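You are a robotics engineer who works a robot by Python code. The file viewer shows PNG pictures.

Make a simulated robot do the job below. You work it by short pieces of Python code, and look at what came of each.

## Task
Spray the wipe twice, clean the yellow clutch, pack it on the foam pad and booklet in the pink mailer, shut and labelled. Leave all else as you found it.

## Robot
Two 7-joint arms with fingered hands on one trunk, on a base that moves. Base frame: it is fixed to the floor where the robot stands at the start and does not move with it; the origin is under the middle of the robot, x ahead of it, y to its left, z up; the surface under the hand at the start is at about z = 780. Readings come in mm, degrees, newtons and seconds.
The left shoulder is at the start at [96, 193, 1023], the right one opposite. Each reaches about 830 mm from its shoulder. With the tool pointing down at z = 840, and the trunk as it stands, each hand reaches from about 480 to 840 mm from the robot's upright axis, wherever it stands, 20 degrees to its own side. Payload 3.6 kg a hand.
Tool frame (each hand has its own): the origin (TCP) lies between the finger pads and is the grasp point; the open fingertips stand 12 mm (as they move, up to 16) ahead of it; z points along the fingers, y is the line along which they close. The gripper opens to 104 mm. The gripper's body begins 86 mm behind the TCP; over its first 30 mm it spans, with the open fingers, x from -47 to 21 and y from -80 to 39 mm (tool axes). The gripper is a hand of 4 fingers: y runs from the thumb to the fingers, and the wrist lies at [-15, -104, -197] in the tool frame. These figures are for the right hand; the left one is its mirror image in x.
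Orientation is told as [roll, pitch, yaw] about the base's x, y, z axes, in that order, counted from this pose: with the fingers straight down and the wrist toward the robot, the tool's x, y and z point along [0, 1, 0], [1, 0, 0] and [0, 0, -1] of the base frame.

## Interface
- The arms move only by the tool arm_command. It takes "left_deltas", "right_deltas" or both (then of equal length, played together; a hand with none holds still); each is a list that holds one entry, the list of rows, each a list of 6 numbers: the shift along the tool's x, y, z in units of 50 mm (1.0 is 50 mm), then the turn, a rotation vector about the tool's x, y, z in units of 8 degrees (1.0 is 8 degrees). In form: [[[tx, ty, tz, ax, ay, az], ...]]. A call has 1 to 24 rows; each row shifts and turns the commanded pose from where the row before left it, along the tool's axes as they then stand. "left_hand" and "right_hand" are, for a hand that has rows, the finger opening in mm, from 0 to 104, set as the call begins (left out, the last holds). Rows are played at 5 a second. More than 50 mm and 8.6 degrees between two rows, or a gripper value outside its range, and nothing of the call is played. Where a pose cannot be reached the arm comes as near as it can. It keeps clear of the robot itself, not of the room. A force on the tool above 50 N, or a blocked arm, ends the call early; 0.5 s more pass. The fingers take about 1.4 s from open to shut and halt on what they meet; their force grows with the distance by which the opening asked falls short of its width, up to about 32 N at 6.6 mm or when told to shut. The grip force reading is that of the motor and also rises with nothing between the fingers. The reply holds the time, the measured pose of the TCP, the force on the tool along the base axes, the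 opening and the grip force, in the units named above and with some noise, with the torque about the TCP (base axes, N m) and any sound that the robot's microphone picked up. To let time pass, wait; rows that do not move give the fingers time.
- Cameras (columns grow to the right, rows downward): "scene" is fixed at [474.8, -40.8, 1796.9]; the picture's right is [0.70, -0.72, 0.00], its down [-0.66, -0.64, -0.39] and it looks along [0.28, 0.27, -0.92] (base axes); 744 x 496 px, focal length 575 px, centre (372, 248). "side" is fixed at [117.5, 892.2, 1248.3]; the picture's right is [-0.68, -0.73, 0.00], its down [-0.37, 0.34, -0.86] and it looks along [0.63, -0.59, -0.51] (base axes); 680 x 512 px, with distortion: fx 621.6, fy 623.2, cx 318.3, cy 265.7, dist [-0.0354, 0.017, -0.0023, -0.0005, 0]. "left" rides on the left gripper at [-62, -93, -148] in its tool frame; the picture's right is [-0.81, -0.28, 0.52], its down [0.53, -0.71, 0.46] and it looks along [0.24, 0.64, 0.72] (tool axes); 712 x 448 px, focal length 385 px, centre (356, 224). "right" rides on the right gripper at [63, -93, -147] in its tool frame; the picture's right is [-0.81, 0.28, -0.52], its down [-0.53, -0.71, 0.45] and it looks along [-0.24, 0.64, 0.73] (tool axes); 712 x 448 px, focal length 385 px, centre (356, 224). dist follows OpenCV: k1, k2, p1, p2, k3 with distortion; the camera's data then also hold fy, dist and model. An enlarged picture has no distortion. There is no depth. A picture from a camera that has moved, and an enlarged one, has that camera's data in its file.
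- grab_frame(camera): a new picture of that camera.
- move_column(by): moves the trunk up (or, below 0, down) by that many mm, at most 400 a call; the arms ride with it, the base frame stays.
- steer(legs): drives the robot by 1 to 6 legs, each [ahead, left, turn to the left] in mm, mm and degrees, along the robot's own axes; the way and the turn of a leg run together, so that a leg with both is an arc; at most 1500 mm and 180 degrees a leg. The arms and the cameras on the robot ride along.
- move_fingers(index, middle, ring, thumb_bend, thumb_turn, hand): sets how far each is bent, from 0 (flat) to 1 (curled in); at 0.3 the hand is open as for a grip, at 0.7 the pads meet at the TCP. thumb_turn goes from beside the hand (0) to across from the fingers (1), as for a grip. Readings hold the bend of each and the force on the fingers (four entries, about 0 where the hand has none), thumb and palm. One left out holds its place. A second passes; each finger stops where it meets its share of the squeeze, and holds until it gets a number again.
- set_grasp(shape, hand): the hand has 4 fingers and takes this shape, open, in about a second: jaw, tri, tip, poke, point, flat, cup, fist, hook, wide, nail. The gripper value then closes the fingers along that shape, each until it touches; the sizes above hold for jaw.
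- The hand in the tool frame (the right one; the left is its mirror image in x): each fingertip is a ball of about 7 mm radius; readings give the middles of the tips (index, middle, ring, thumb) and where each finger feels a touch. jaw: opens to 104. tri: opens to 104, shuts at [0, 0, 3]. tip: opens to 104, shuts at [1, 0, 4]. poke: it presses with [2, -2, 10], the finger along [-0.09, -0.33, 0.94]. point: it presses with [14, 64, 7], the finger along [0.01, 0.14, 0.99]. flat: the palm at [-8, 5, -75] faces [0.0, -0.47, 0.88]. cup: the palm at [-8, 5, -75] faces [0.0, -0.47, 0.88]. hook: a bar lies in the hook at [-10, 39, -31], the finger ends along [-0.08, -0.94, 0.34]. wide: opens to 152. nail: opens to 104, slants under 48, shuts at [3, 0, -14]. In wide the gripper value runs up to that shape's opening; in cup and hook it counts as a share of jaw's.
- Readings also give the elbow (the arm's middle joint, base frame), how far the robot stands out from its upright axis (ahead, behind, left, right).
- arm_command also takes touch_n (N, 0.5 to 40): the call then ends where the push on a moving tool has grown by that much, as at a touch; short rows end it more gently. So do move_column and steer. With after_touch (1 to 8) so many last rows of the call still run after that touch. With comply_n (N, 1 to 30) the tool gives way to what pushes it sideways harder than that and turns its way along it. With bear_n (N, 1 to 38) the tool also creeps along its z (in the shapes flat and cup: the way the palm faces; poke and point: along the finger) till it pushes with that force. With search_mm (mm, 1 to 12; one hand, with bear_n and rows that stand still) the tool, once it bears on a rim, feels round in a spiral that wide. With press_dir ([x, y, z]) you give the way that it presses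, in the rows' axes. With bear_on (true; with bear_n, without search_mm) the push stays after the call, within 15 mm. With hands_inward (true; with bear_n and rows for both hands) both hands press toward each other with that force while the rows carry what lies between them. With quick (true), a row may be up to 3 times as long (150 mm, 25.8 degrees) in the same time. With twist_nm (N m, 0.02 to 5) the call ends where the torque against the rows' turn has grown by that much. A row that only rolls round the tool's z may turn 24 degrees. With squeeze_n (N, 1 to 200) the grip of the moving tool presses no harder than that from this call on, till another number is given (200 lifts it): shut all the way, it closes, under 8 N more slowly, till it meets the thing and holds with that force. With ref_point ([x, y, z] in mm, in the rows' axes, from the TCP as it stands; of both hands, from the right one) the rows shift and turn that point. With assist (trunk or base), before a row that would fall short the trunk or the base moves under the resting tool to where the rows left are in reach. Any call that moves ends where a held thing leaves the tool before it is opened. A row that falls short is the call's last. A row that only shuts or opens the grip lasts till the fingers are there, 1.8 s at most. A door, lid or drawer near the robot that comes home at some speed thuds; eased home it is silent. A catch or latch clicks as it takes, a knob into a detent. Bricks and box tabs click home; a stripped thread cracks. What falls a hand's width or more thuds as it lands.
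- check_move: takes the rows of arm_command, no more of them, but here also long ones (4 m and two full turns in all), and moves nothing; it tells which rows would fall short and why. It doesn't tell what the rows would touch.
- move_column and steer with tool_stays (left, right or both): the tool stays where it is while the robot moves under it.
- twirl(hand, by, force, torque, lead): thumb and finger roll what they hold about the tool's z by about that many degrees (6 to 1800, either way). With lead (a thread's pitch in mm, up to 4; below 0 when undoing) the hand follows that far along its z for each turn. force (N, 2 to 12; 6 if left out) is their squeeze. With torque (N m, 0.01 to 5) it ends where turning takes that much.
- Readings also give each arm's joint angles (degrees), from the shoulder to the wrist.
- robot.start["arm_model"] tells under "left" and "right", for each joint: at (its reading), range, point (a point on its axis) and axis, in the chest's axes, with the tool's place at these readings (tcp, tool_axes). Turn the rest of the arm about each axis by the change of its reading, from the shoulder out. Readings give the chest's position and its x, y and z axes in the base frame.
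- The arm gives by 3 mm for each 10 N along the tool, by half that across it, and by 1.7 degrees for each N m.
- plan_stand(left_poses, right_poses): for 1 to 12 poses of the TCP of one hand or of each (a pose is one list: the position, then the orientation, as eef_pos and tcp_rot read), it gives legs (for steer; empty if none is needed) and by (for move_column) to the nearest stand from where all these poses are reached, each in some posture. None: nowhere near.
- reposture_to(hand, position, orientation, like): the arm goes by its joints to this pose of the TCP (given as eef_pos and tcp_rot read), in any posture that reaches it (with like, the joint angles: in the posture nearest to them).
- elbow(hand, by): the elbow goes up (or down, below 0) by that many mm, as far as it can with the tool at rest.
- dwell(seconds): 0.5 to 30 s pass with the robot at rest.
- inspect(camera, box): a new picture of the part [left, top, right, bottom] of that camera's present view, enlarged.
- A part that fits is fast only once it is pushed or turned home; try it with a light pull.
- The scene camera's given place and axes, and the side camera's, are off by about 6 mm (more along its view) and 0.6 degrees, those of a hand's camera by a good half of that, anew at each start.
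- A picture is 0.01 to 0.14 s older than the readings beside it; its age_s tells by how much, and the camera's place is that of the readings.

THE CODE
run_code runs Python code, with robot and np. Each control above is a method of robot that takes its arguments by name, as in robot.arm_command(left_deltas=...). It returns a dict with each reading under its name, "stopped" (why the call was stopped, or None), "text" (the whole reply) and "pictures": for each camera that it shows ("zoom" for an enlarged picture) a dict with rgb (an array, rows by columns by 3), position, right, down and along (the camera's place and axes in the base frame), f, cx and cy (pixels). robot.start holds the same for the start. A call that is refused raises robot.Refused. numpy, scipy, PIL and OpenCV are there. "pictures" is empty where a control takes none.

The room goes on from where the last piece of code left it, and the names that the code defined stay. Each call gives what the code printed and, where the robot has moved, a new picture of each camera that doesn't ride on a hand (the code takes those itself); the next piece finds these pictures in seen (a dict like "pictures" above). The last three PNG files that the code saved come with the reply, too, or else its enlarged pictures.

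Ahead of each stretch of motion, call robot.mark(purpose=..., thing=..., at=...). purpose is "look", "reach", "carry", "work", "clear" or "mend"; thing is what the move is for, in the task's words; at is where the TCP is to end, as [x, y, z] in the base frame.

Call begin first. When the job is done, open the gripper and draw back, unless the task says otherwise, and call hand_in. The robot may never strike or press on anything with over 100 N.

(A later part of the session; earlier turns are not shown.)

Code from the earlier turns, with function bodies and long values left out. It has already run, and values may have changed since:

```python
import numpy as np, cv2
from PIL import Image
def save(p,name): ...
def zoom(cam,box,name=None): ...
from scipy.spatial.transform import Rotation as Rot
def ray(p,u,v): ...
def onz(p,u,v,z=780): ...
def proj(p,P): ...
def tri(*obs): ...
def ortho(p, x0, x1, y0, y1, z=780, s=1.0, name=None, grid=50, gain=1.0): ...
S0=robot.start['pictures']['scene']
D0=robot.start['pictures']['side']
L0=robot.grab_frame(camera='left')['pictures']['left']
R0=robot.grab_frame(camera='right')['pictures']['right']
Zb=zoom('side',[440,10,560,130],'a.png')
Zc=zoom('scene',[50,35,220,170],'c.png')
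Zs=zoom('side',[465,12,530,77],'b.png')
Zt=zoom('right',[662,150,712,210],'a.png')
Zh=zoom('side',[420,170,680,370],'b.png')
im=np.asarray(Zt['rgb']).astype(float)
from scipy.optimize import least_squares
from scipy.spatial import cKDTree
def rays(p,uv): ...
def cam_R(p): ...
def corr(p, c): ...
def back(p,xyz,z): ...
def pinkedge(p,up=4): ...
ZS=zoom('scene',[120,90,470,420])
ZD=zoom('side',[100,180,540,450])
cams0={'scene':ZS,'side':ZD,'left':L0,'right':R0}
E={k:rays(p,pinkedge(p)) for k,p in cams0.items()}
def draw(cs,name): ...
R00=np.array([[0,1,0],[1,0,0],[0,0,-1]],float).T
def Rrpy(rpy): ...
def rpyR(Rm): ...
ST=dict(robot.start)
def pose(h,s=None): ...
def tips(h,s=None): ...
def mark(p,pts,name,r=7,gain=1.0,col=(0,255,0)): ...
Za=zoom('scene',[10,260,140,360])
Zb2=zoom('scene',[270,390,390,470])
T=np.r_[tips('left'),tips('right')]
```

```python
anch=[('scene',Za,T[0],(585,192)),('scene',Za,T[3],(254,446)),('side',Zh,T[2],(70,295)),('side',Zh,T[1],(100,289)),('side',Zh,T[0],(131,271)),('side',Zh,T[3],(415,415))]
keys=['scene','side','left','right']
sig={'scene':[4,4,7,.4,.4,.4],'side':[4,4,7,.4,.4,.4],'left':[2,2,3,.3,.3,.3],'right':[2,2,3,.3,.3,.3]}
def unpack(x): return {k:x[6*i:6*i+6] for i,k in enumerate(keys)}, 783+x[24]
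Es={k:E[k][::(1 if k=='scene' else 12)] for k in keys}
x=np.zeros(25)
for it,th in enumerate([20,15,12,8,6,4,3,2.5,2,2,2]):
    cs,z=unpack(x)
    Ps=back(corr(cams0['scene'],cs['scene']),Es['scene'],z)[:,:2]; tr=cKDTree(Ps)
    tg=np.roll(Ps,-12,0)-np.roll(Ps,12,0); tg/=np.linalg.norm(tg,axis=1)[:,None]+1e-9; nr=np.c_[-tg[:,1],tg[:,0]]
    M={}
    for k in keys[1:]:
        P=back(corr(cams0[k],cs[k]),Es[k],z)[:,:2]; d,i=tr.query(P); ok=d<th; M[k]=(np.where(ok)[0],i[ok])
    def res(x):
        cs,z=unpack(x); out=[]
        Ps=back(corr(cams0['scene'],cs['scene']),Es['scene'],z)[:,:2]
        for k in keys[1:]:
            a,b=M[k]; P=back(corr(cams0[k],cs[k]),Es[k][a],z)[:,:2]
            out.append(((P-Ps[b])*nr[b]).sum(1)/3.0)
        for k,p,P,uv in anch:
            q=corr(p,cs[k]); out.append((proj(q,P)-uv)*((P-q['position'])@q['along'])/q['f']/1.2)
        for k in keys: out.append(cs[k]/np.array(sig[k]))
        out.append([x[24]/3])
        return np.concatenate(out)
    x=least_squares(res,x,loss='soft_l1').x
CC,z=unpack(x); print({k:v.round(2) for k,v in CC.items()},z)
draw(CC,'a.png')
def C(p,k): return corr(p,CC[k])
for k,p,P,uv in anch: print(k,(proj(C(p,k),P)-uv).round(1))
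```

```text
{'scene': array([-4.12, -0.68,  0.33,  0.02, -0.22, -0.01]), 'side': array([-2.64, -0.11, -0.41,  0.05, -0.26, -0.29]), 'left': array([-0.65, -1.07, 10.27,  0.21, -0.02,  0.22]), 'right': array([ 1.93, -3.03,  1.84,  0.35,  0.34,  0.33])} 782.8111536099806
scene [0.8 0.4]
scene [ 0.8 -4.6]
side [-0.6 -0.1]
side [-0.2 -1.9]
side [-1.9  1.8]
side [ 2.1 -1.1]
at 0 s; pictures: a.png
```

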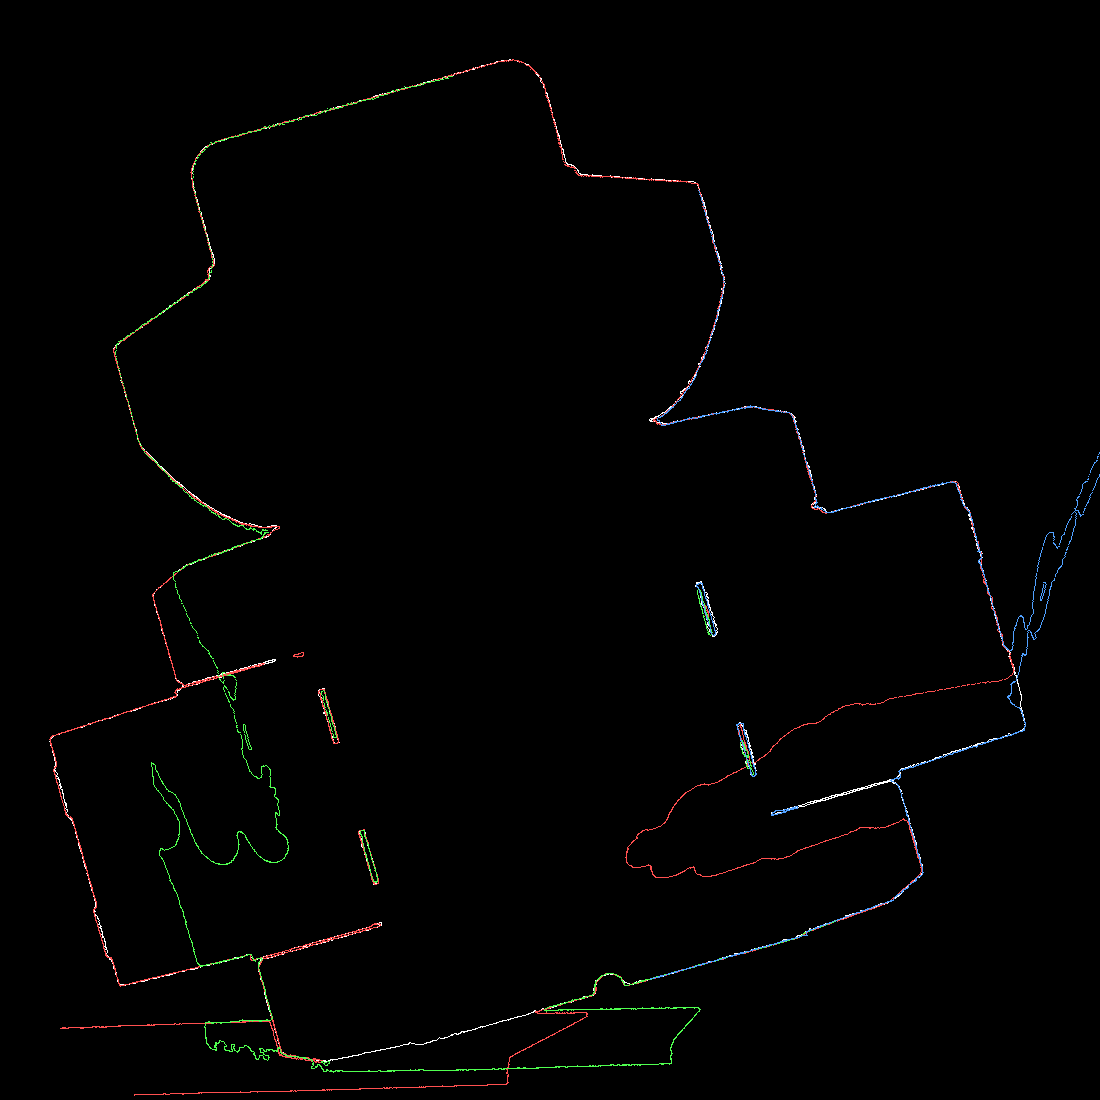

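```python
Ps=back(C(ZS,'scene'),E['scene'],783)[:,:2]
def m2b(r,c): return np.array([1090-r/1.55,680-c/1.55])
sl=[m2b(716,329),m2b(857,369),m2b(608,707),m2b(749,747)]
ctr=np.mean(sl,0); vdir=(sl[0]+sl[1]-sl[2]-sl[3]); print('slot span',np.linalg.norm(vdir)/2); vdir/=np.linalg.norm(vdir)
yaw=np.degrees(np.arctan2(-vdir[0],vdir[1])); print(ctr,yaw)
def orthob(p,ctr,yaw,u0,u1,v0,v1,z=783,s=1.5,name=None,grid=20,gain=1.0):
    c,sn=np.cos(np.radians(yaw)),np.sin(np.radians(yaw)); Rz=np.array([[c,-sn,0],[sn,c,0],[0,0,1]])
    q=dict(p); q['position']=Rz.T@(np.array(p['position'])-np.array([ctr[0],ctr[1],0]))
    for k in('right','down','along'): q[k]=Rz.T@np.array(p[k])
    return ortho(q,u0,u1,v0,v1,z=z,s=s,name=name,grid=grid,gain=gain)
orthob(C(ZS,'scene'),ctr,yaw,-190,450,-320,320,s=1.9,name='a.png',grid=20,gain=1.15)
BOX0=(ctr.copy(),yaw)
Zl=zoom('side',[0,240,130,512],'b.png')
Zpad=zoom('scene',[175,0,335,105],'c.png')
```

```text
slot span 253.62963485235358
[617.41935484 332.90322581] 15.94539590092287
at 0 s; pictures: a.png, b.png, c.png
```

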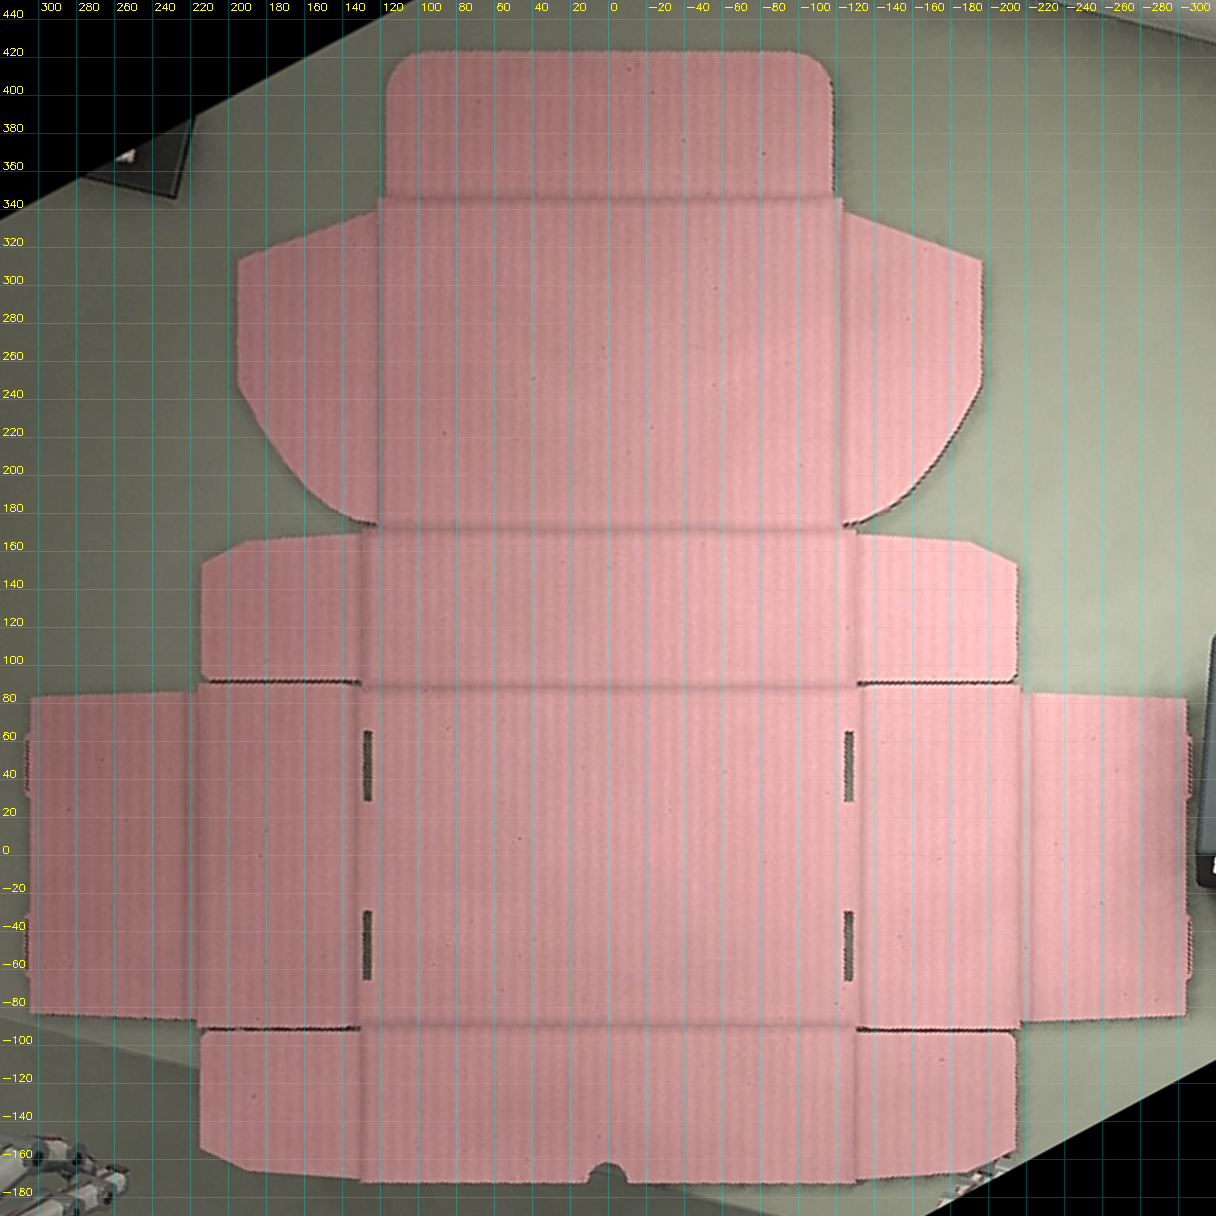

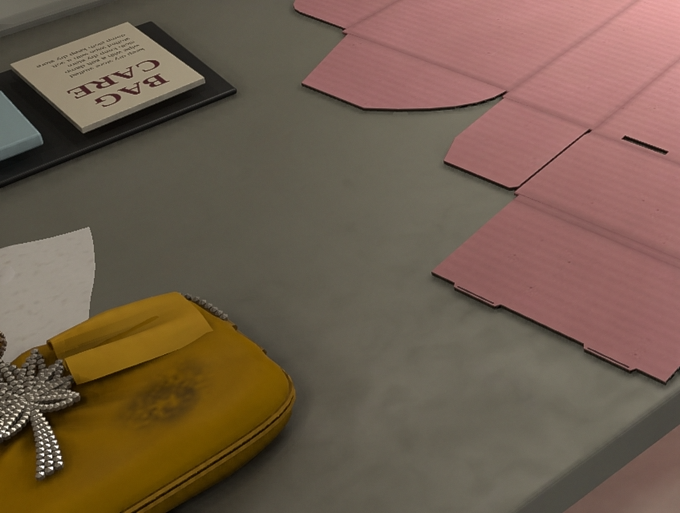

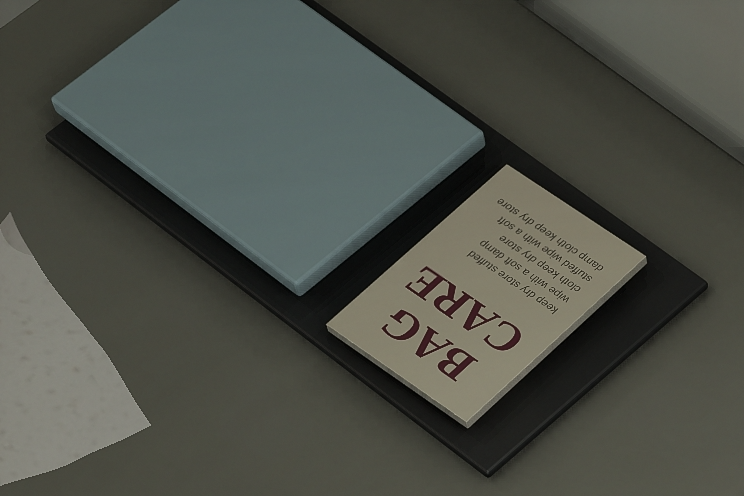

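```python
np.set_printoptions(precision=1,suppress=True,linewidth=160)
cZl=C(Zl,'side');cZc=C(Zc,'scene');cZpad=C(Zpad,'scene')
print('smudge',tri((cZl,163,400),(cZc,273,362)))
print('stem end',tri((cZl,49,474),(cZc,200,314)))
print('bow corner',tri((cZl,213,332),(cZc,361,367)))
print('wipe corner',tri((cZl,90,227),(cZc,637,207)))
print('booklet NL',tri((cZl,82,127),(cZpad,327,327)))
print('booklet NR',tri((cZl,204,77),(cZpad,468,423)))
print('booklet FR',tri((cZl,129,22),(cZpad,646,259)))
print('booklet FL',tri((cZl,10,66),(cZpad,506,165)))
print('tray NR',tri((cZl,235,89),(cZpad,488,474)))
print('pad NR',tri((cZl,41,136),(cZpad,299,289)))
for uv in [(338,116),(527,40),(637,207),(441,288),(400,150),(362,180)]: print('wipe',onz(cZc,*uv,782))
print('trigger tip',tri((C(Zs,'side'),200,299),(C(Zt,'right'),520,255)))
print('trigger knee',tri((C(Zs,'side'),208,220),(C(Zt,'right'),613,205)))
Zlab=zoom('scene',[425,300,535,420],'a.png')
Zc3=zoom('scene',[80,110,140,160]); im=np.asarray(Zc3['rgb']).astype(float); Image.fromarray(np.clip(im*1.7,0,255).astype(np.uint8)).save('b.png')
Zl2=zoom('side',[0,240,90,325]); Image.fromarray(np.clip(np.asarray(Zl2['rgb'])*1.7,0,255).astype(np.uint8)).save('c.png')
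```

```text
smudge (array([578.7, 812.6, 822.3]), [0.1, 0.1])
stem end (array([569.1, 867. , 823.2]), [0.1, 0.1])
bow corner (array([610.1, 775.9, 820.5]), [0.8, 0.8])
wipe corner (array([797.8, 783.6, 780.6]), [0.2, 0.2])
booklet NL (array([886.5, 754.1, 798.2]), [0.6, 0.6])
booklet NR (array([895.2, 665.3, 797.9]), [0.3, 0.3])
booklet FR (array([1017.8,  675.4,  797.9]), [0.1, 0.1])
booklet FL (array([1010.8,  766.1,  797.1]), [0.4, 0.4])
tray NR (array([888.5, 647.6, 783. ]), [0.3, 0.3])
pad NR (array([891.2, 778.9, 800. ]), [0.3, 0.3])
wipe [715.1 965.5 782. ]
wipe [831.3 929.8 782. ]
wipe [797.5 782.7 782. ]
wipe [681.3 819.7 782. ]
wipe [725.5 917.8 782. ]
wipe [696.2 916.  782. ]
trigger tip (array([1049.7, -518.5,  927.7]), [0.6, 0.6])
trigger knee (array([1049.6, -516.8,  950.7]), [1.2, 1.2])
at 0 s; pictures: a.png, b.png, c.png
```

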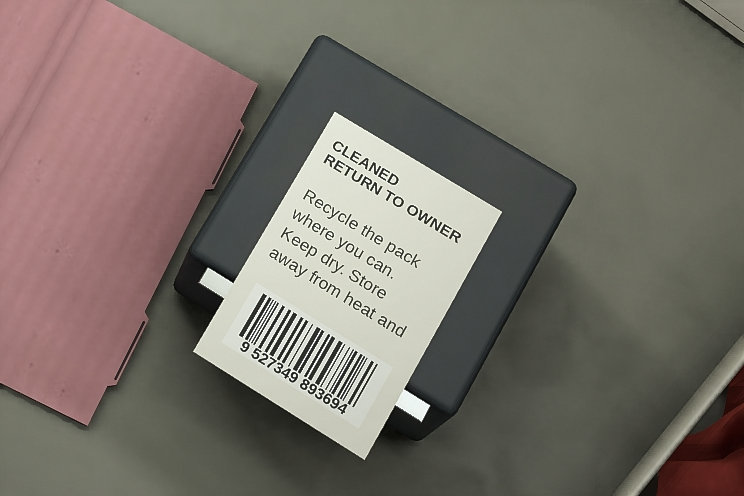

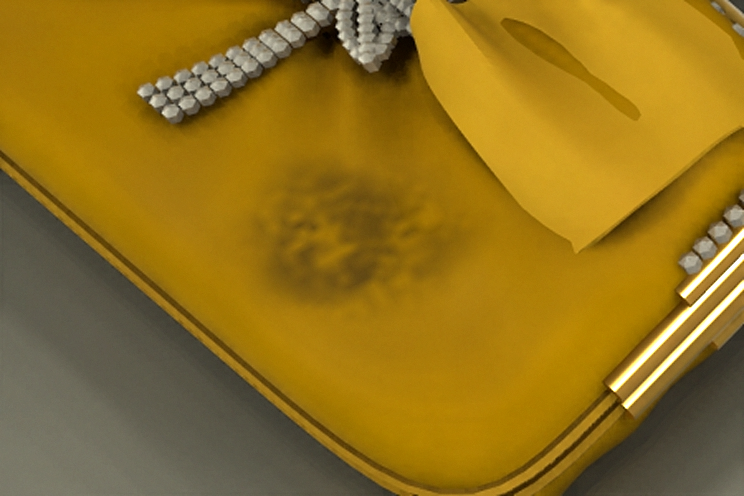

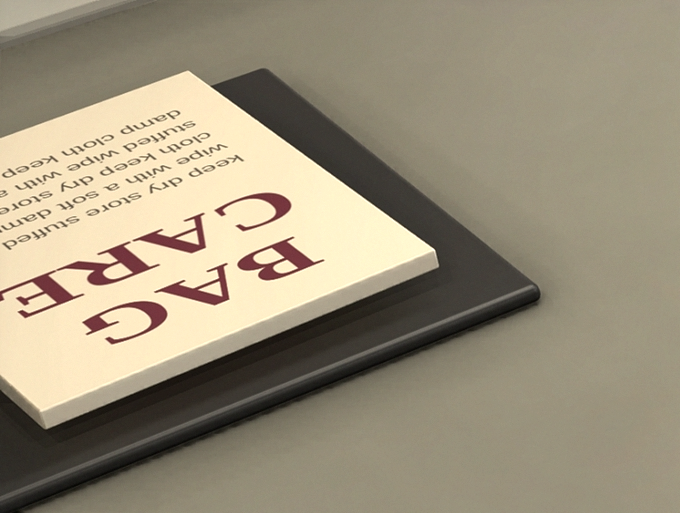

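```python
def onplane(p,u,v,P0,n):
    o,d=ray(p,u,v); n=np.array(n,float); return o+d*((np.array(P0)-o)@n)/(d@n)
pL,RL=pose('left',robot.start)
cZh=C(Zh,'side'); cZa=C(Za,'scene')
def tl(P): return RL.T@(P-pL)
for n,uv,xx in [('ringMCP',(157,128),33),('ringPIP',(80,203),38),('ringDIP',(60,263),37),('ringtip',(70,295),28),('idxPIP',(163,197),-4),('idxDIP',(135,247),0),('thbase',(400,160),0),('thMCP',(408,258),0),('thIP',(398,358),9),('thnail',(437,430),0),('palmA',(190,167),40),('palmB',(300,150),35),('palmC',(480,130),35),('back',(260,55),15),('wristbot',(560,135),25)]:
    print(n,tl(onplane(cZh,*uv,pL+RL[:,0]*xx,RL[:,0])))
for n,uv,xx in [('idxMCP',(400,180),-12),('idxPIP',(506,205),-18),('idxDIP',(560,207),-15),('idxnail',(600,178),-6),('midMCP',(362,115),10),('midPIP',(517,113),2),('midDIP',(563,137),3)]:
    print(n,tl(onplane(cZa,*uv,pL+RL[:,0]*xx,RL[:,0])))
cZs=C(Zs,'side'); cZb=C(Zb,'side')
TT=np.array([1049.7,-518.5,927.7])
o,d=ray(cZb,295,410); dh=d*[1,1,0]; dh/=np.linalg.norm(dh); print('view dir',dh)
for n,uv in dict(nozzle=(172,100),headtop=(300,72),headrear=(490,175),headrearlow=(468,230),collarTL=(295,222),collarTR=(396,228),collarBL=(288,277),collarBR=(389,283),neckL1=(283,330),neckR1=(378,330),neckL2=(255,400),neckR2=(383,400),neckL3=(215,480),neckR3=(403,480),trigtop=(242,148),knee=(208,220),tip=(200,299)).items():
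    P=onplane(cZs,*uv,TT,dh); print(n,P,round((P-TT)@np.array([-dh[1],dh[0],0]),1))
for n,uv in dict(bL=(232,405),bR=(358,412),bF=(295,437),wL=(228,360),wR=(374,345)).items():
    P=onplane(cZb,*uv,TT,dh); print(n,P,round((P-TT)@np.array([-dh[1],dh[0],0]),1), onz(cZb,*uv))
```

```text
ringMCP [ 33.   31.4 -78.8]
ringPIP [ 38.   53.7 -43.8]
ringDIP [ 37.   59.6 -16.9]
ringtip [28.  59.8  0.4]
idxPIP [ -4.   47.4 -33.4]
idxDIP [ -0.   53.3 -11.6]
thbase [  0.  -34.6 -80.9]
thMCP [  0.  -44.2 -50. ]
thIP [  9.  -52.3 -20.2]
thnail [ -0.  -66.6   4.9]
palmA [ 40.   13.3 -74. ]
palmB [ 35.  -19.1 -90.5]
palmC [  35.   -68.5 -115.2]
back [  15.     9.9 -106.1]
wristbot [  25.   -85.5 -116.6]
idxMCP [-12.   30.8 -79.6]
idxPIP [-18.   43.2 -41.9]
idxDIP [-15.   51.3 -15.2]
idxnail [-6.  64.   2.8]
midMCP [ 10.   35.  -83.3]
midPIP [  2.   62.8 -44.7]
midDIP [  3.   65.5 -15.4]
view dir [ 0.5 -0.8 -0. ]
nozzle [1063.9 -509.7  987.5] 16.7
headtop [1031.3 -530.   997.6] -21.7
headrear [ 978.2 -563.   969.6] -84.2
headrearlow [ 981.7 -560.8  952.7] -80.1
collarTL [1027.2 -532.5  952.4] -26.5
collarTR [1000.5 -549.1  952.2] -58.0
collarBL [1027.1 -532.6  935.4] -26.7
collarBR [1000.2 -549.3  935.3] -58.3
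neckL1 [1026.4 -533.   918.9] -27.4
neckR1 [1001.3 -548.6  920.6] -57.1
neckL2 [1031.4 -529.9  896.5] -21.6
neckR2 [ 997.2 -551.2  898.9] -61.8
neckL3 [1039.3 -525.   870.2] -12.3
neckR3 [ 988.7 -556.5  874. ] -71.9
trigtop [1043.8 -522.2  974.1] -7.0
knee [1050.3 -518.1  951.6] 0.7
tip [1049.7 -518.5  927.1] 0.0
bL [1045.  -521.4  786.7] -5.5 [1058.5 -542.   780. ]
bR [ 980.3 -561.6  788.3] -81.7 [ 995.9 -587.9  780. ]
bF [1010.4 -542.9  769.7] -46.2 [ 991.3 -512.2  780. ]
wL [1050.1 -518.2  814.4] 0.5 [1123.9 -630.2  780. ]
wR [ 977.6 -563.4  829.8] -85.0 [1079.7 -736.8  780. ]
at 0 s; pictures: none, as the robot has not moved
```

```python
Zf=zoom('side',[560,280,680,450]); Image.fromarray(np.clip(np.asarray(Zf['rgb'])*2.5,0,255).astype(np.uint8)).save('a.png')
Zk=zoom('scene',[470,340,744,496],'b.png')
Zk2=zoom('side',[420,80,620,200],'c.png')
def Raz(az,h='left',pitch=0):
    # tool z horizontal at azimuth az, index finger on top
    z=np.array([np.cos(np.radians(az)),np.sin(np.radians(az)),0]); x=np.array([0,0,-1.0 if h=='left' else 1.0]); return np.stack([x,np.cross(z,x),z],1)
def P6(p,Rm): return [float(v) for v in p]+[float(v) for v in rpyR(Rm)]
for az,dep in [(-43,48),(-60,48),(-60,0)]:
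    Rm=Raz(az); p=np.array([1010,-537,929])+Rm[:,2]*dep
    print(az,dep,robot.plan_stand(left_poses=[P6(p,Rm)])['text'])
print(robot.plan_stand(right_poses=[[756,874,785,0,0,10]])['text'])
print(robot.plan_stand(right_poses=[[1100,-100,785,0,0,0]])['text'])
```

```text
-43 48 legs: [[150.0, -450.0, 0.0], [0.0, 0.0, -30.0]]
by: -200.0
-60 48 legs: [[150.0, -450.0, 0.0], [0.0, 0.0, -30.0]]
by: -200.0
-60 0 legs: [[150.0, -375.0, 0.0], [0.0, 0.0, -30.0]]
by: -200.0
legs: [[150.0, 750.0, 0.0]]
by: -100.0
legs: None
by: None
at 0 s; pictures: scene, side, a.png, b.png, c.png
```

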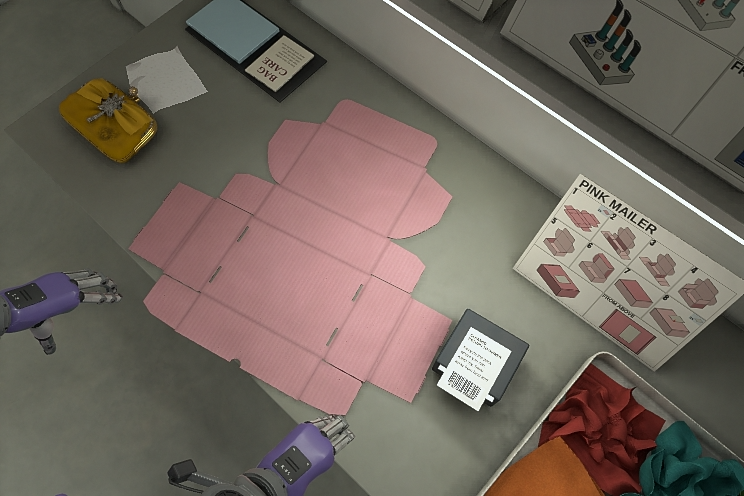

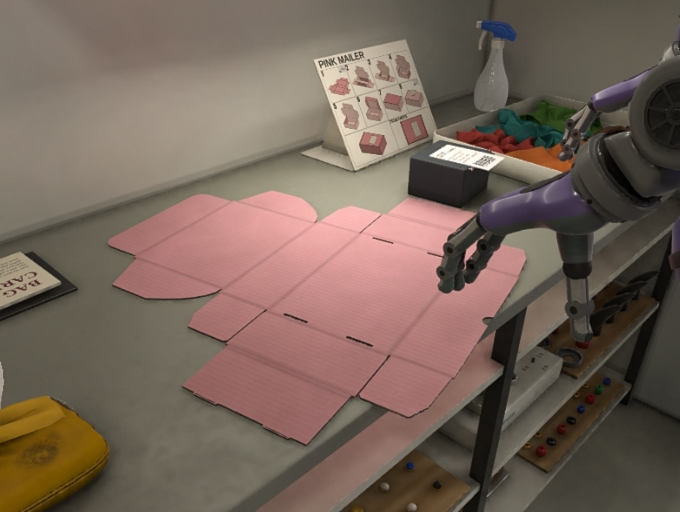

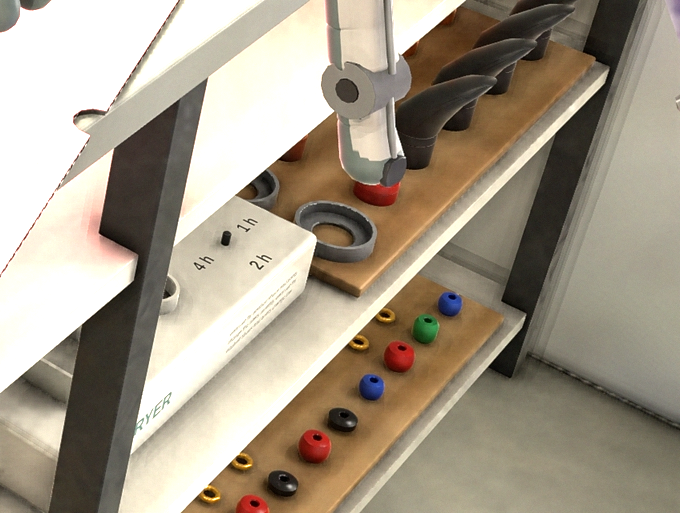

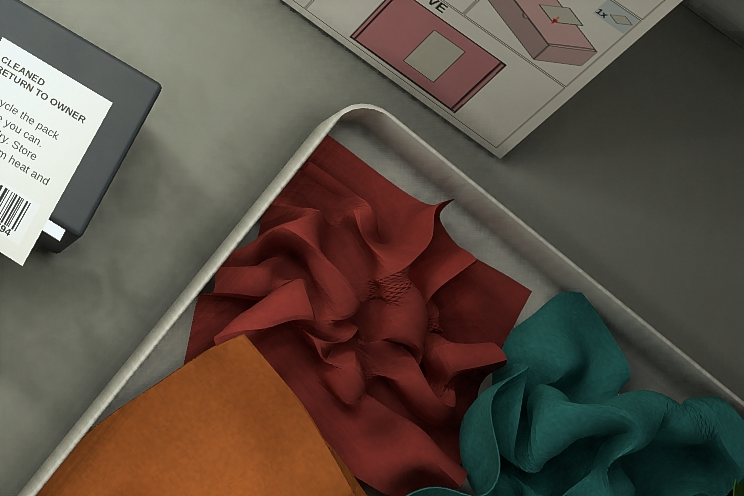

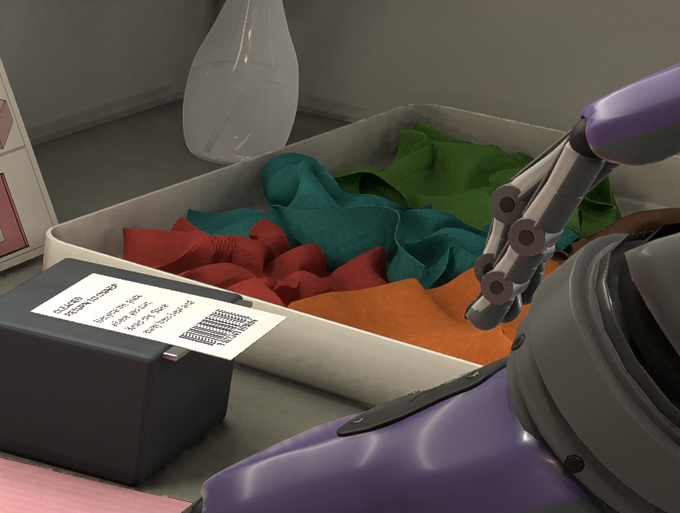

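```python
cZf=C(Zf,'side')
for uv in [(535,358),(675,425),(505,378)]: print('floor',onz(cZf,*uv,0))
print('rim corner',tri((C(Zk,'scene'),352,106),(C(Zk2,'side'),52,229)))
print('rim far corner',onz(C(Zk2,'side'),410,106,830))
cS0=C(S0,'scene'); cD0=C(D0,'side')
print('sheet TL',tri((cS0,580,175),(cD0,315,60)))
print('sheet TR',tri((C(R0,'right'),621,66),(cD0,406,40)))
print('sheet BL',tri((cS0,513,268),(cD0,355,170)))
for uv in [(5,128),(150,287),(367,495),(80,62)]: print('table edge',onz(cS0,*uv))
for uv in [(122,5),(140,24),(175,0)]: print('obj',onz(cS0,*uv,0))
AM=robot.start['arm_model']
def fk(h,q):
    m=AM[h]; Rm=np.eye(3); t=np.zeros(3); pts=[]; axs=[]
    for i in range(7):
        a=np.array(m['axis'][i]); a=a/np.linalg.norm(a); p=np.array(m['point'][i])
        pts.append(Rm@p+t); axs.append(Rm@a)
        Ri=Rot.from_rotvec(a*np.radians(q[i]-m['at'][i])).as_matrix()
        t=Rm@(p-Ri@p)+t; Rm=Rm@Ri
    return Rm@np.array(m['tcp'])+t, Rm@np.array(m['tool_axes']).T, np.array(pts), np.array(axs)
def chest(s=None):
    s=s or ST; return np.array(s['chest position'],float),np.array(s['chest axes'],float).T
for h in('left','right'):
    cp,cR=chest(); p,Rm,pts,_=fk(h,ST[h+'_joint angles']); print(h,cp+cR@p,rpyR(cR@Rm)); print(cp+pts@cR.T)
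    print(np.linalg.norm(pts[3]-pts[1]),np.linalg.norm(pts[5]-pts[3]))
```

```text
floor [ 493.7 -714.4    0. ]
floor [ 365.6 -720.4    0. ]
floor [ 501.1 -665.     0. ]
rim corner (array([ 897.4, -158.1,  829. ]), [0.1, 0.1])
rim far corner [ 897.5 -588.5  830. ]
sheet TL (array([1046.7,   53.5,  982.9]), [0.8, 0.8])
sheet TR (array([1064.2, -240.9,  983.3]), [1.2, 1.2])
sheet BL (array([934.8,  46.7, 785.1]), [0.7, 0.7])
table edge [ 439.7 1018.   780. ]
table edge [436.  510.9 780. ]
table edge [463.1 -30.2 780. ]
table edge [ 652.1 1051.7  780. ]
obj [1084.1 2012.3    0. ]
obj [1073.6 1874.9   -0. ]
obj [1254.4 1875.6    0. ]
left [336.9 450.5 944.3] [-0.  -0.   0.1]
[[  95.9  124.4 1022.1]
 [  95.9  192.4 1022.1]
 [  69.1  276.9  992.1]
 [  25.5  486.6  940.1]
 [  94.7  499.3 1006.4]
 [ 232.4  465.4 1141.5]
 [ 265.5  465.4 1097.6]]
313.4154429825869 289.485230935862
right [441.5  66.4 943.1] [-0.  -0.   0.1]
[[  95.9 -124.8 1022.1]
 [  95.9 -192.8 1022.1]
 [ 188.  -208.1 1029.3]
 [ 406.6 -216.6 1055.9]
 [ 402.8 -125.3 1087.4]
 [ 337.1   51.4 1140.4]
 [ 370.1   51.4 1096.4]]
313.37088270754776 289.4997959044898
at 0 s; pictures: none, as the robot has not moved
```

```python
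from scipy.spatial.transform import Slerp
from scipy.interpolate import PchipInterpolator, CubicSpline
LOG=[]
def upd(r,show=True):
    global LAST
    LAST=r
    for k,v in r.items():
        if k not in('pictures','text'): ST[k]=v
    LOG.append({k:v for k,v in r.items() if k!='pictures'})
    if show: brief(r)
    return r
def brief(r=None,hs=('left','right')):
    r=r or ST
    print('t',r.get('time'),'stopped',r.get('stopped'),'base',r.get('robot x, y, heading'),'chest',r.get('chest position'))
    for h in hs:
        if h+'_eef_pos' in r: print(' ',h,r[h+'_eef_pos'],r[h+'_tcp_rot'],'F',r[h+'_wrist_force'],'w',r[h+'_gripper_width'],'g',r[h+'_grasp_force'],'ff',r[h+'_finger forces'],'q',r[h+'_joint angles'],'el',r[h+'_elbow'])
    known=set(robot.start.keys())
    ex={k:v for k,v in r.items() if k not in known and k!='arm_model'}
    if ex and r is not ST: print('  extra',ex)
def rows_of(start,poses):
    p,Rm=start; out=[]
    for q,Q in poses:
        out.append([float(v) for v in np.r_[Rm.T@(q-p)/50,np.degrees(Rot.from_matrix(Rm.T@Q).as_rotvec())/8]]); p,Rm=q,Q
    return out
def curve(start,wps,smooth=True,M=400):
    P=np.array([start[0]]+[np.asarray(w[0],float) for w in wps]); Rs=Rot.from_matrix([start[1]]+[w[1] for w in wps])
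    d=np.maximum(np.linalg.norm(np.diff(P,axis=0),axis=1)/50,np.degrees((Rs[:-1].inv()*Rs[1:]).magnitude())/8.0)+1e-4
    s=np.r_[0,np.cumsum(d)]; t=np.linspace(0,s[-1],M)
    Pp=PchipInterpolator(s,P)(t) if smooth and len(P)>2 else np.stack([np.interp(t,s,P[:,i]) for i in range(3)],1)
    return Pp,Slerp(s,Rs)(np.clip(t,0,s[-1]))
def sample(start,wps,n=None,step=40,ang=7.5,smooth=True,ease=True):
    Pp,Rr=curve(start,wps,smooth)
    d=np.maximum(np.linalg.norm(np.diff(Pp,axis=0),axis=1)/step,np.degrees((Rr[:-1].inv()*Rr[1:]).magnitude())/ang)+1e-9
    s=np.r_[0,np.cumsum(d)]
    if n is None: n=int(np.ceil(s[-1]+(1 if ease and s[-1]>2 else 0)-1e-6)); n=max(n,1)
    w=np.ones(n)
    if ease and n>=3 and (n-1)>=s[-1]*0.93: w[0]=0.6;w[-1]=0.4
    tt=np.cumsum(w)/w.sum()*s[-1]; fi=np.interp(tt,s,np.arange(len(s)))
    sl=Slerp(np.arange(len(s)),Rr)
    return [(np.array([np.interp(f,np.arange(len(s)),Pp[:,i]) for i in range(3)]),sl([min(f,len(s)-1)]).as_matrix()[0]) for f in fi]
def plan(L=None,R=None,n=None,hold=0,starts={},**kw):
    W={h:w for h,w in(('left',L),('right',R)) if w is not None}
    st={h:starts.get(h) or pose(h) for h in W}
    if n is None: n=max(len(sample(st[h],w,**kw)) for h,w in W.items())
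    return {h+'_deltas':[rows_of(st[h],sample(st[h],w,n=n,**kw))+[[0.0]*6]*hold] for h,w in W.items()}
def chk(pl):
    r=robot.check_move(**{k:v for k,v in pl.items() if k.endswith('_deltas')}); print(len(list(pl.values())[0][0]),'rows:',r['text']); return r
def run(pl,show=True,**kw): return upd(robot.arm_command(**pl,**kw),show)
def go(L=None,R=None,n=None,hold=0,step=40,ang=7.5,smooth=True,ease=True,show=True,check=True,**kw):
    pl=plan(L,R,n=n,hold=hold,step=step,ang=ang,smooth=smooth,ease=ease)
    if check:
        t=robot.check_move(**pl)['text']
        if not t.startswith('every row is in reach'): raise Exception('not moved: '+t)
    return run(pl,show,**kw)
def W(x,y,z,r=0,p=0,yw=0): return (np.array([x,y,z],float),Rrpy([r,p,yw]))
def cam(k,name=None,gain=1.0):
    p=C(robot.grab_frame(camera=k)['pictures'][k],k)
    if name: Image.fromarray(np.clip(np.asarray(p['rgb'])*float(gain),0,255).astype(np.uint8)).save(name)
    return p
def zm(k,box,name=None,gain=1.0):
    p=C(robot.inspect(camera=k,box=[int(round(b)) for b in box])['pictures']['zoom'],k)
    if name: Image.fromarray(np.clip(np.asarray(p['rgb'])*float(gain),0,255).astype(np.uint8)).save(name)
    return p
def drive_to(x,y,hd,**kw):
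    x0,y0,h0=ST['robot x, y, heading']; dh=hd-h0; d=np.array([x-x0,y-y0]); a=np.radians(h0); th=np.radians(dh)
    loc=np.array([[np.cos(a),np.sin(a)],[-np.sin(a),np.cos(a)]])@d
    if abs(th)>1e-3:
        V=np.array([[np.sin(th),-(1-np.cos(th))],[1-np.cos(th),np.sin(th)]])/th; loc=np.linalg.solve(V,loc)
    return [float(loc[0]),float(loc[1]),float(dh)]
robot.mark(purpose='reach',thing='wipe',at=[756,874,785])
r=upd(robot.steer(legs=[[115,720,0]])); print(r['text'])
```

```text
t 6.8 stopped None base [115.5, 714.0, 0.1] chest [193.4, 715.7, 1034.6]
  left [451.2, 1164.5, 944.5] [0.0, 0.0, -0.2] F [0.3, 0.3, 0.3] w 103.6 g 0.1 ff [0.1, 0.1, 0.1, 0.1, 0.1, 0.0] q [-5.1, 64.5, 85.5, 125.4, 89.3, -97.3, 10.1] el [139.5, 1203.0, 939.5]
  right [554.4, 780.3, 942.8] [0.0, -0.2, -0.1] F [0.3, -0.3, -0.4] w 103.8 g 0.0 ff [0.1, 0.0, 0.1, 0.0, 0.0, 0.1] q [131.2, 9.4, -70.6, 117.2, -114.9, 114.7, -83.4] el [521.3, 498.2, 1057.4]
time: 6.8
left_eef_pos: [451.2, 1164.5, 944.5]
left_tcp_rot: [0.0, 0.0, -0.2]
left_wrist_force: [0.3, 0.3, 0.3]
left_moment: [0.0, -0.02, 0.0]
left_gripper_width: 103.6
left_grasp_force: 0.1
left_shape: jaw
left_bend: [0.3, 0.3, 0.3, 0.3, 0.97]
left_finger forces: [0.1, 0.1, 0.1, 0.1, 0.1, 0.0]
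left_fingertips: [[-6.0, 57.9, 4.0], [10.8, 58.9, 3.8], [28.1, 60.0, 0.4], [0.1, -59.3, 2.4]]
left_joint angles: [-5.1, 64.5, 85.5, 125.4, 89.3, -97.3, 10.1]
left_elbow: [139.5, 1203.0, 939.5]
right_eef_pos: [554.4, 780.3, 942.8]
right_tcp_rot: [0.0, -0.2, -0.1]
right_wrist_force: [0.3, -0.3, -0.4]
right_moment: [-0.02, -0.01, 0.03]
right_gripper_width: 103.8
right_grasp_force: 0.0
right_shape: jaw
right_bend: [0.3, 0.3, 0.3, 0.3, 0.97]
right_finger forces: [0.1, 0.0, 0.1, 0.0, 0.0, 0.1]
right_fingertips: [[5.5, 57.7, 2.6], [-10.6, 59.0, 3.5], [-28.1, 58.8, -0.1], [-0.1, -59.0, 2.1]]
right_joint angles: [131.2, 9.4, -70.6, 117.2, -114.9, 114.7, -83.4]
right_elbow: [521.3, 498.2, 1057.4]
trunk travel left (down, up): [-250.0, 286.0]
robot x, y, heading: [115.5, 714.0, 0.1]
stands out: [518.0, 292.0, 556.0, 286.0]
chest position: [193.4, 715.7, 1034.6]
chest axes: [[0.8013, -0.0016, -0.5983], [0.0022, 1.0, 0.0003], [0.5983, -0.0015, 0.8013]]
at 7 s; pictures: scene, side
```

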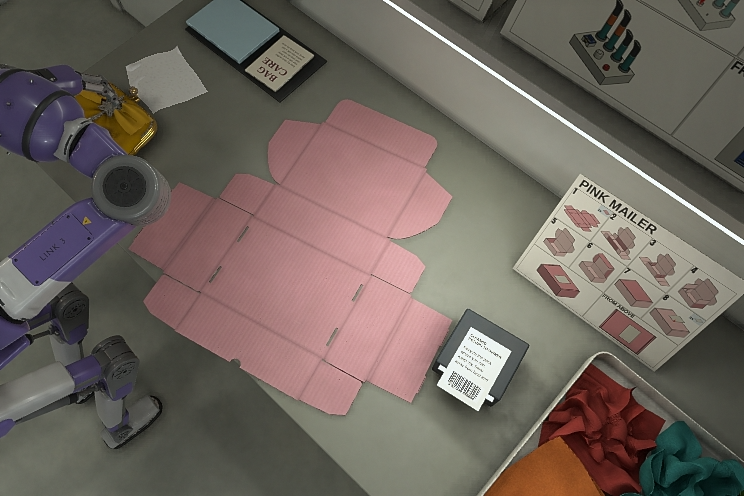

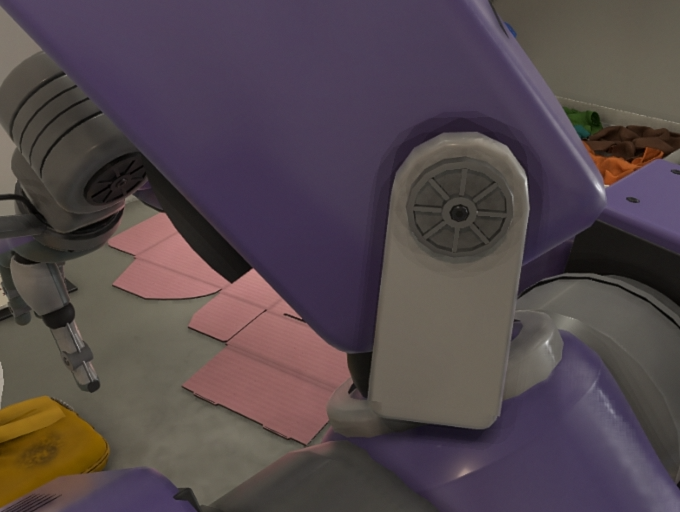

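```python
R1=cam('right','a.png',1.5); L1=cam('left','b.png',1.5)
S1=C(seen['scene'],'scene')
print('toe',onz(S1,160,405,30),'heel',onz(S1,107,445,30),'knee',[onz(S1,137,352,z) for z in(400,450,500)])
WIPE=np.array([756,874,780.])
pl=plan(R=[W(690,850,900,0,0,8),W(756,874,815,0,0,12),W(756,874,785,0,0,12)]); chk(pl)
```

```text
toe [201.4 592.9  30. ] heel [ 23.6 613.   30. ] knee [array([296.9, 602.9, 400. ]), array([303.2, 580. , 450. ]), array([309.5, 557.1, 500. ])]
9 rows: every row is in reach
right fingertips at the last pose, as now bent (base frame): [[812.0, 892.0, 782.0], [817.0, 876.0, 781.0], [820.0, 859.0, 785.0], [699.0, 862.0, 784.0]]
at 7 s; pictures: scene, side, a.png, b.png
```

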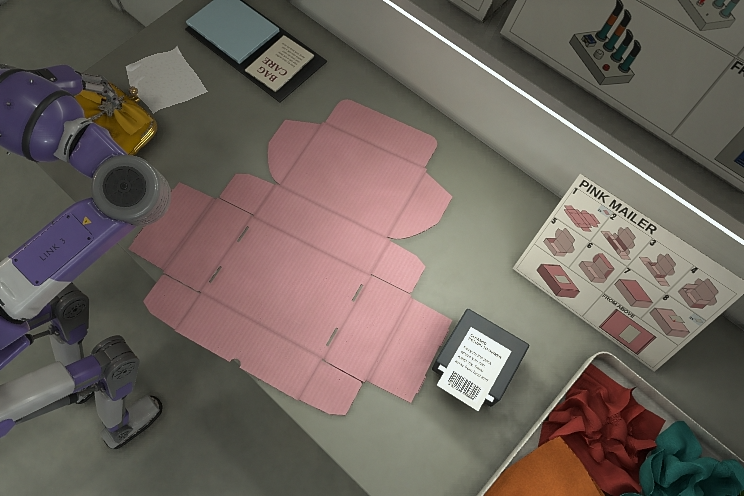

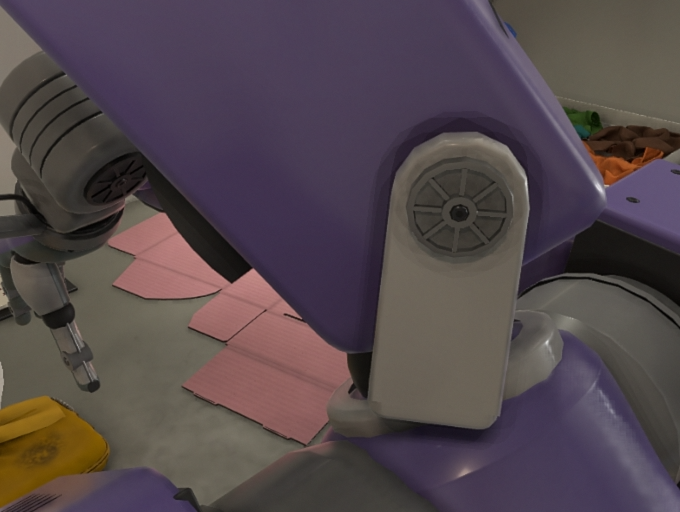

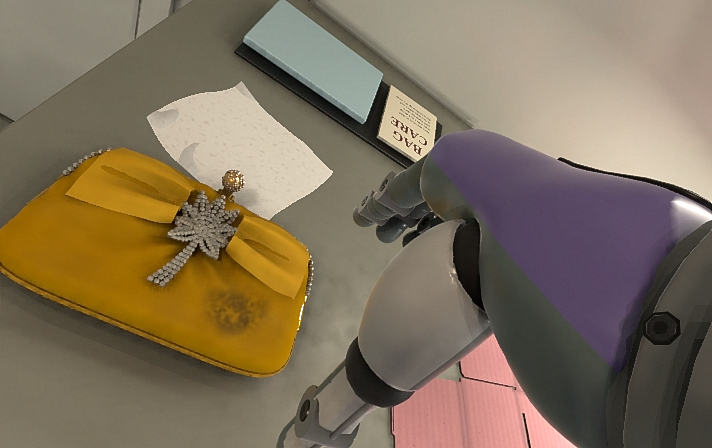

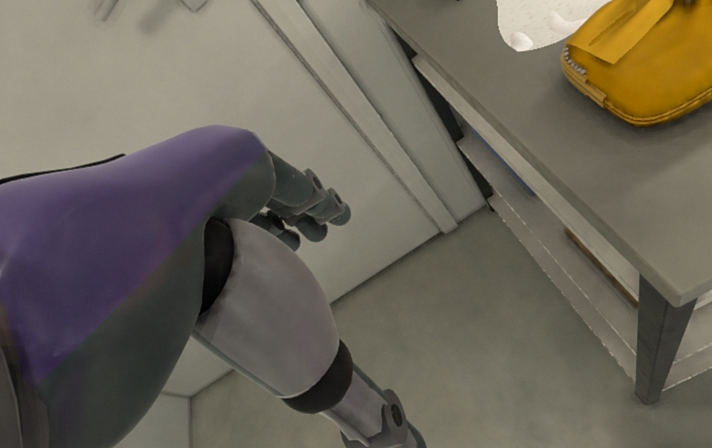

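```python
Z4=zm('right',[130,60,350,230],'a.png',1.2)
Z5=zm('right',[225,0,445,170],'b.png',1.2)
print('smudge',tri((R1,236,308),(cZc,273,362),(cZl,163,400)))
print('clasp',tri((R1,233,181),(cZc,365,204)))
for a,b in [((147,118),(338,116)),((241,82),(527,40)),((333,173),(637,207))]: print('wipe',tri((R1,*a),(cZc,*b)))
print('padNL',tri((R1,243,39),(cZpad,52,98)),'padNR',tri((R1,363,117),(cZpad,299,289)),'padFR',tri((R1,383,73),(cZpad,483,131)),'padFL',onz(R1,283,0,801))
a=ortho(R1,500,740,720,1020,z=803,s=2.2,grid=20,gain=1.2); b=ortho(cZc,500,740,720,1020,z=803,s=2.2,grid=20,gain=1.7)
Image.fromarray(np.hstack([a,b])).save('c.png')
```

```text
smudge (array([579.5, 812.9, 822.2]), [1.2, 0.8, 0.5])
clasp (array([679.4, 867. , 818.5]), [0.3, 0.3])
wipe (array([714.7, 963.2, 784.7]), [0.4, 0.4])
wipe (array([830.1, 926.3, 786.4]), [0.7, 0.7])
wipe (array([798.6, 784.8, 779.8]), [0.4, 0.4])
padNL (array([884.4, 956. , 798.1]), [0.7, 0.7]) padNR (array([894.5, 783.7, 798.8]), [3.8, 3.8]) padFR (array([1015.6,  786.9,  802.9]), [1.2, 1.2]) padFL [1008.9  958.3  801. ]
at 7 s; pictures: a.png, b.png, c.png
```

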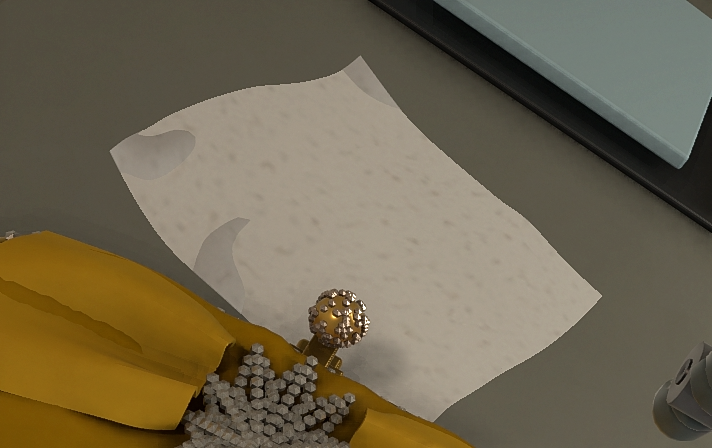

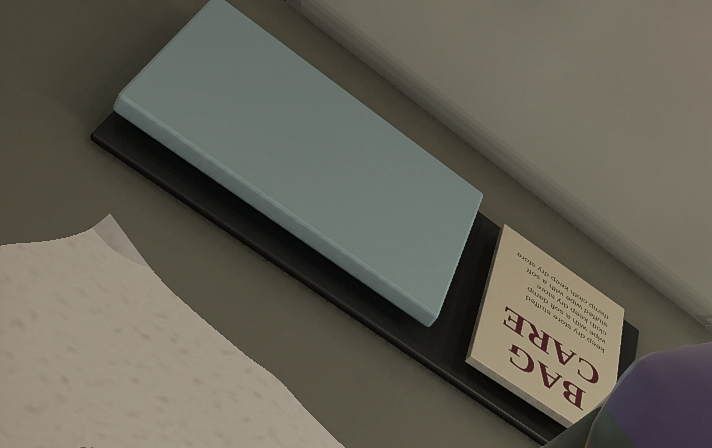

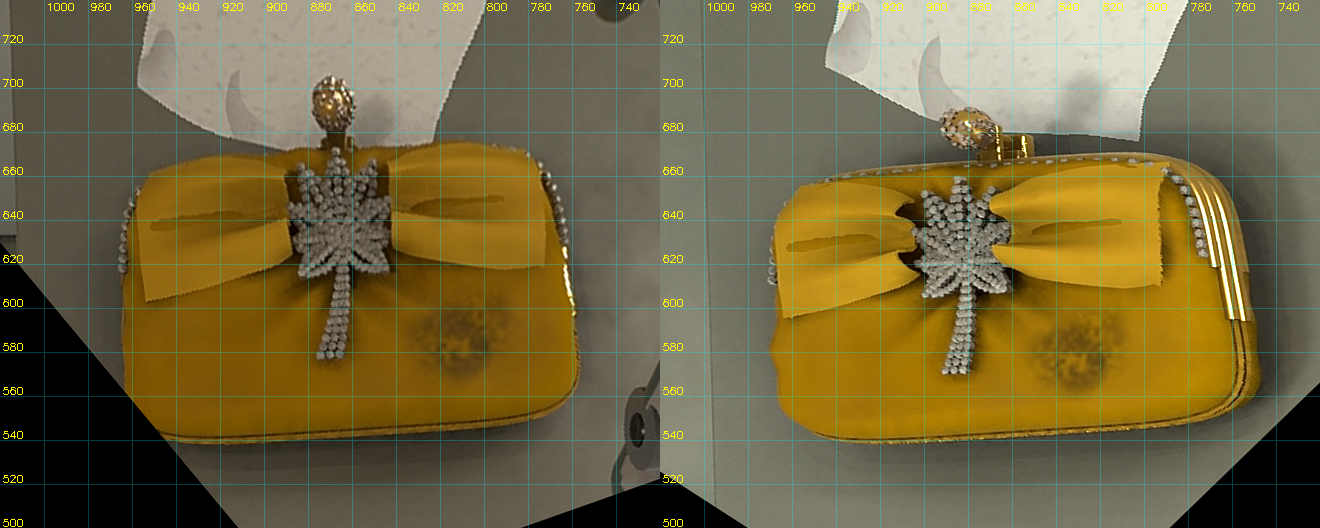

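```python
robot.mark(purpose='reach',thing='wipe',at=[760,880,793])
go(R=[W(715,860,905,0,0,2),W(758,879,845,0,0,3),W(760,880,808,0,0,3)],right_hand=62)
print(ST['right_fingertips'],ST['right_bend'])
go(R=[W(760,880,786,0,0,3)],n=4,touch_n=4)
print(tips('right'))
R2=cam('right','a.png',1.3)
```

```text
t 9.0 stopped None base [115.5, 714.2, 0.1] chest [193.7, 716.2, 1034.5]
  left [451.4, 1164.9, 944.8] [0.0, 0.0, -0.2] F [-0.1, -0.5, -0.5] w 103.6 g 0.0 ff [0.0, 0.1, 0.1, 0.0, 0.1, 0.0] q [-5.6, 64.6, 85.9, 125.4, 89.5, -97.1, 10.1] el [139.5, 1201.7, 941.3]
  right [760.1, 881.1, 807.8] [-0.2, 0.0, 3.0] F [-0.1, 0.2, 1.1] w 60.3 g 0.0 ff [0.0, 0.1, 0.0, 0.0, 0.0, 0.0] q [124.7, -11.3, -90.4, 53.9, -125.6, 72.8, -112.2] el [511.0, 609.5, 1009.8]
  extra {"right joints allow a turn about the tool's z of": [20.0, -40.0]}
[[6.3, 38.1, 3.7], [-10.9, 38.3, 4.1], [-27.4, 38.0, -0.4], [-0.7, -39.2, 3.2]] [0.47, 0.46, 0.46, 0.47, 0.99]
t 10.6 stopped stopped in row 4 (right hand): the force on the tool changed by as much as was asked; the commanded pose now lies on the row's line, as far along as the tool got base [115.5, 714.2, 0.1] chest [193.5, 716.0, 1034.5]
  left [451.2, 1164.7, 944.6] [0.0, 0.0, -0.2] F [-0.3, -0.6, -0.6] w 103.6 g 0.0 ff [0.0, 0.1, 0.0, 0.0, 0.1, 0.0] q [-5.7, 64.5, 85.8, 125.4, 89.4, -97.0, 10.1] el [139.5, 1201.7, 941.3]
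  right [761.2, 880.0, 793.5] [-0.1, -0.1, 2.8] F [0.7, 0.3, 1.1] w 60.7 g 0.0 ff [0.1, 0.0, 0.0, 0.1, 0.0, 0.1] q [123.3, -11.2, -91.5, 53.9, -126.4, 71.5, -111.4] el [509.4, 609.9, 1005.0]
  extra {"right joints allow a turn about the tool's z of": [20.0, -40.0], 'stopped in row 4 (right hand)': "the force on the tool changed by as much as was asked; the commanded pose now lies on the row's line, as far along as the tool got"}
[[799.  888.1 789.9]
 [800.  871.  789.5]
 [800.5 854.5 794. ]
 [722.1 877.4 790.2]]
at 11 s; pictures: scene, side, a.png
```

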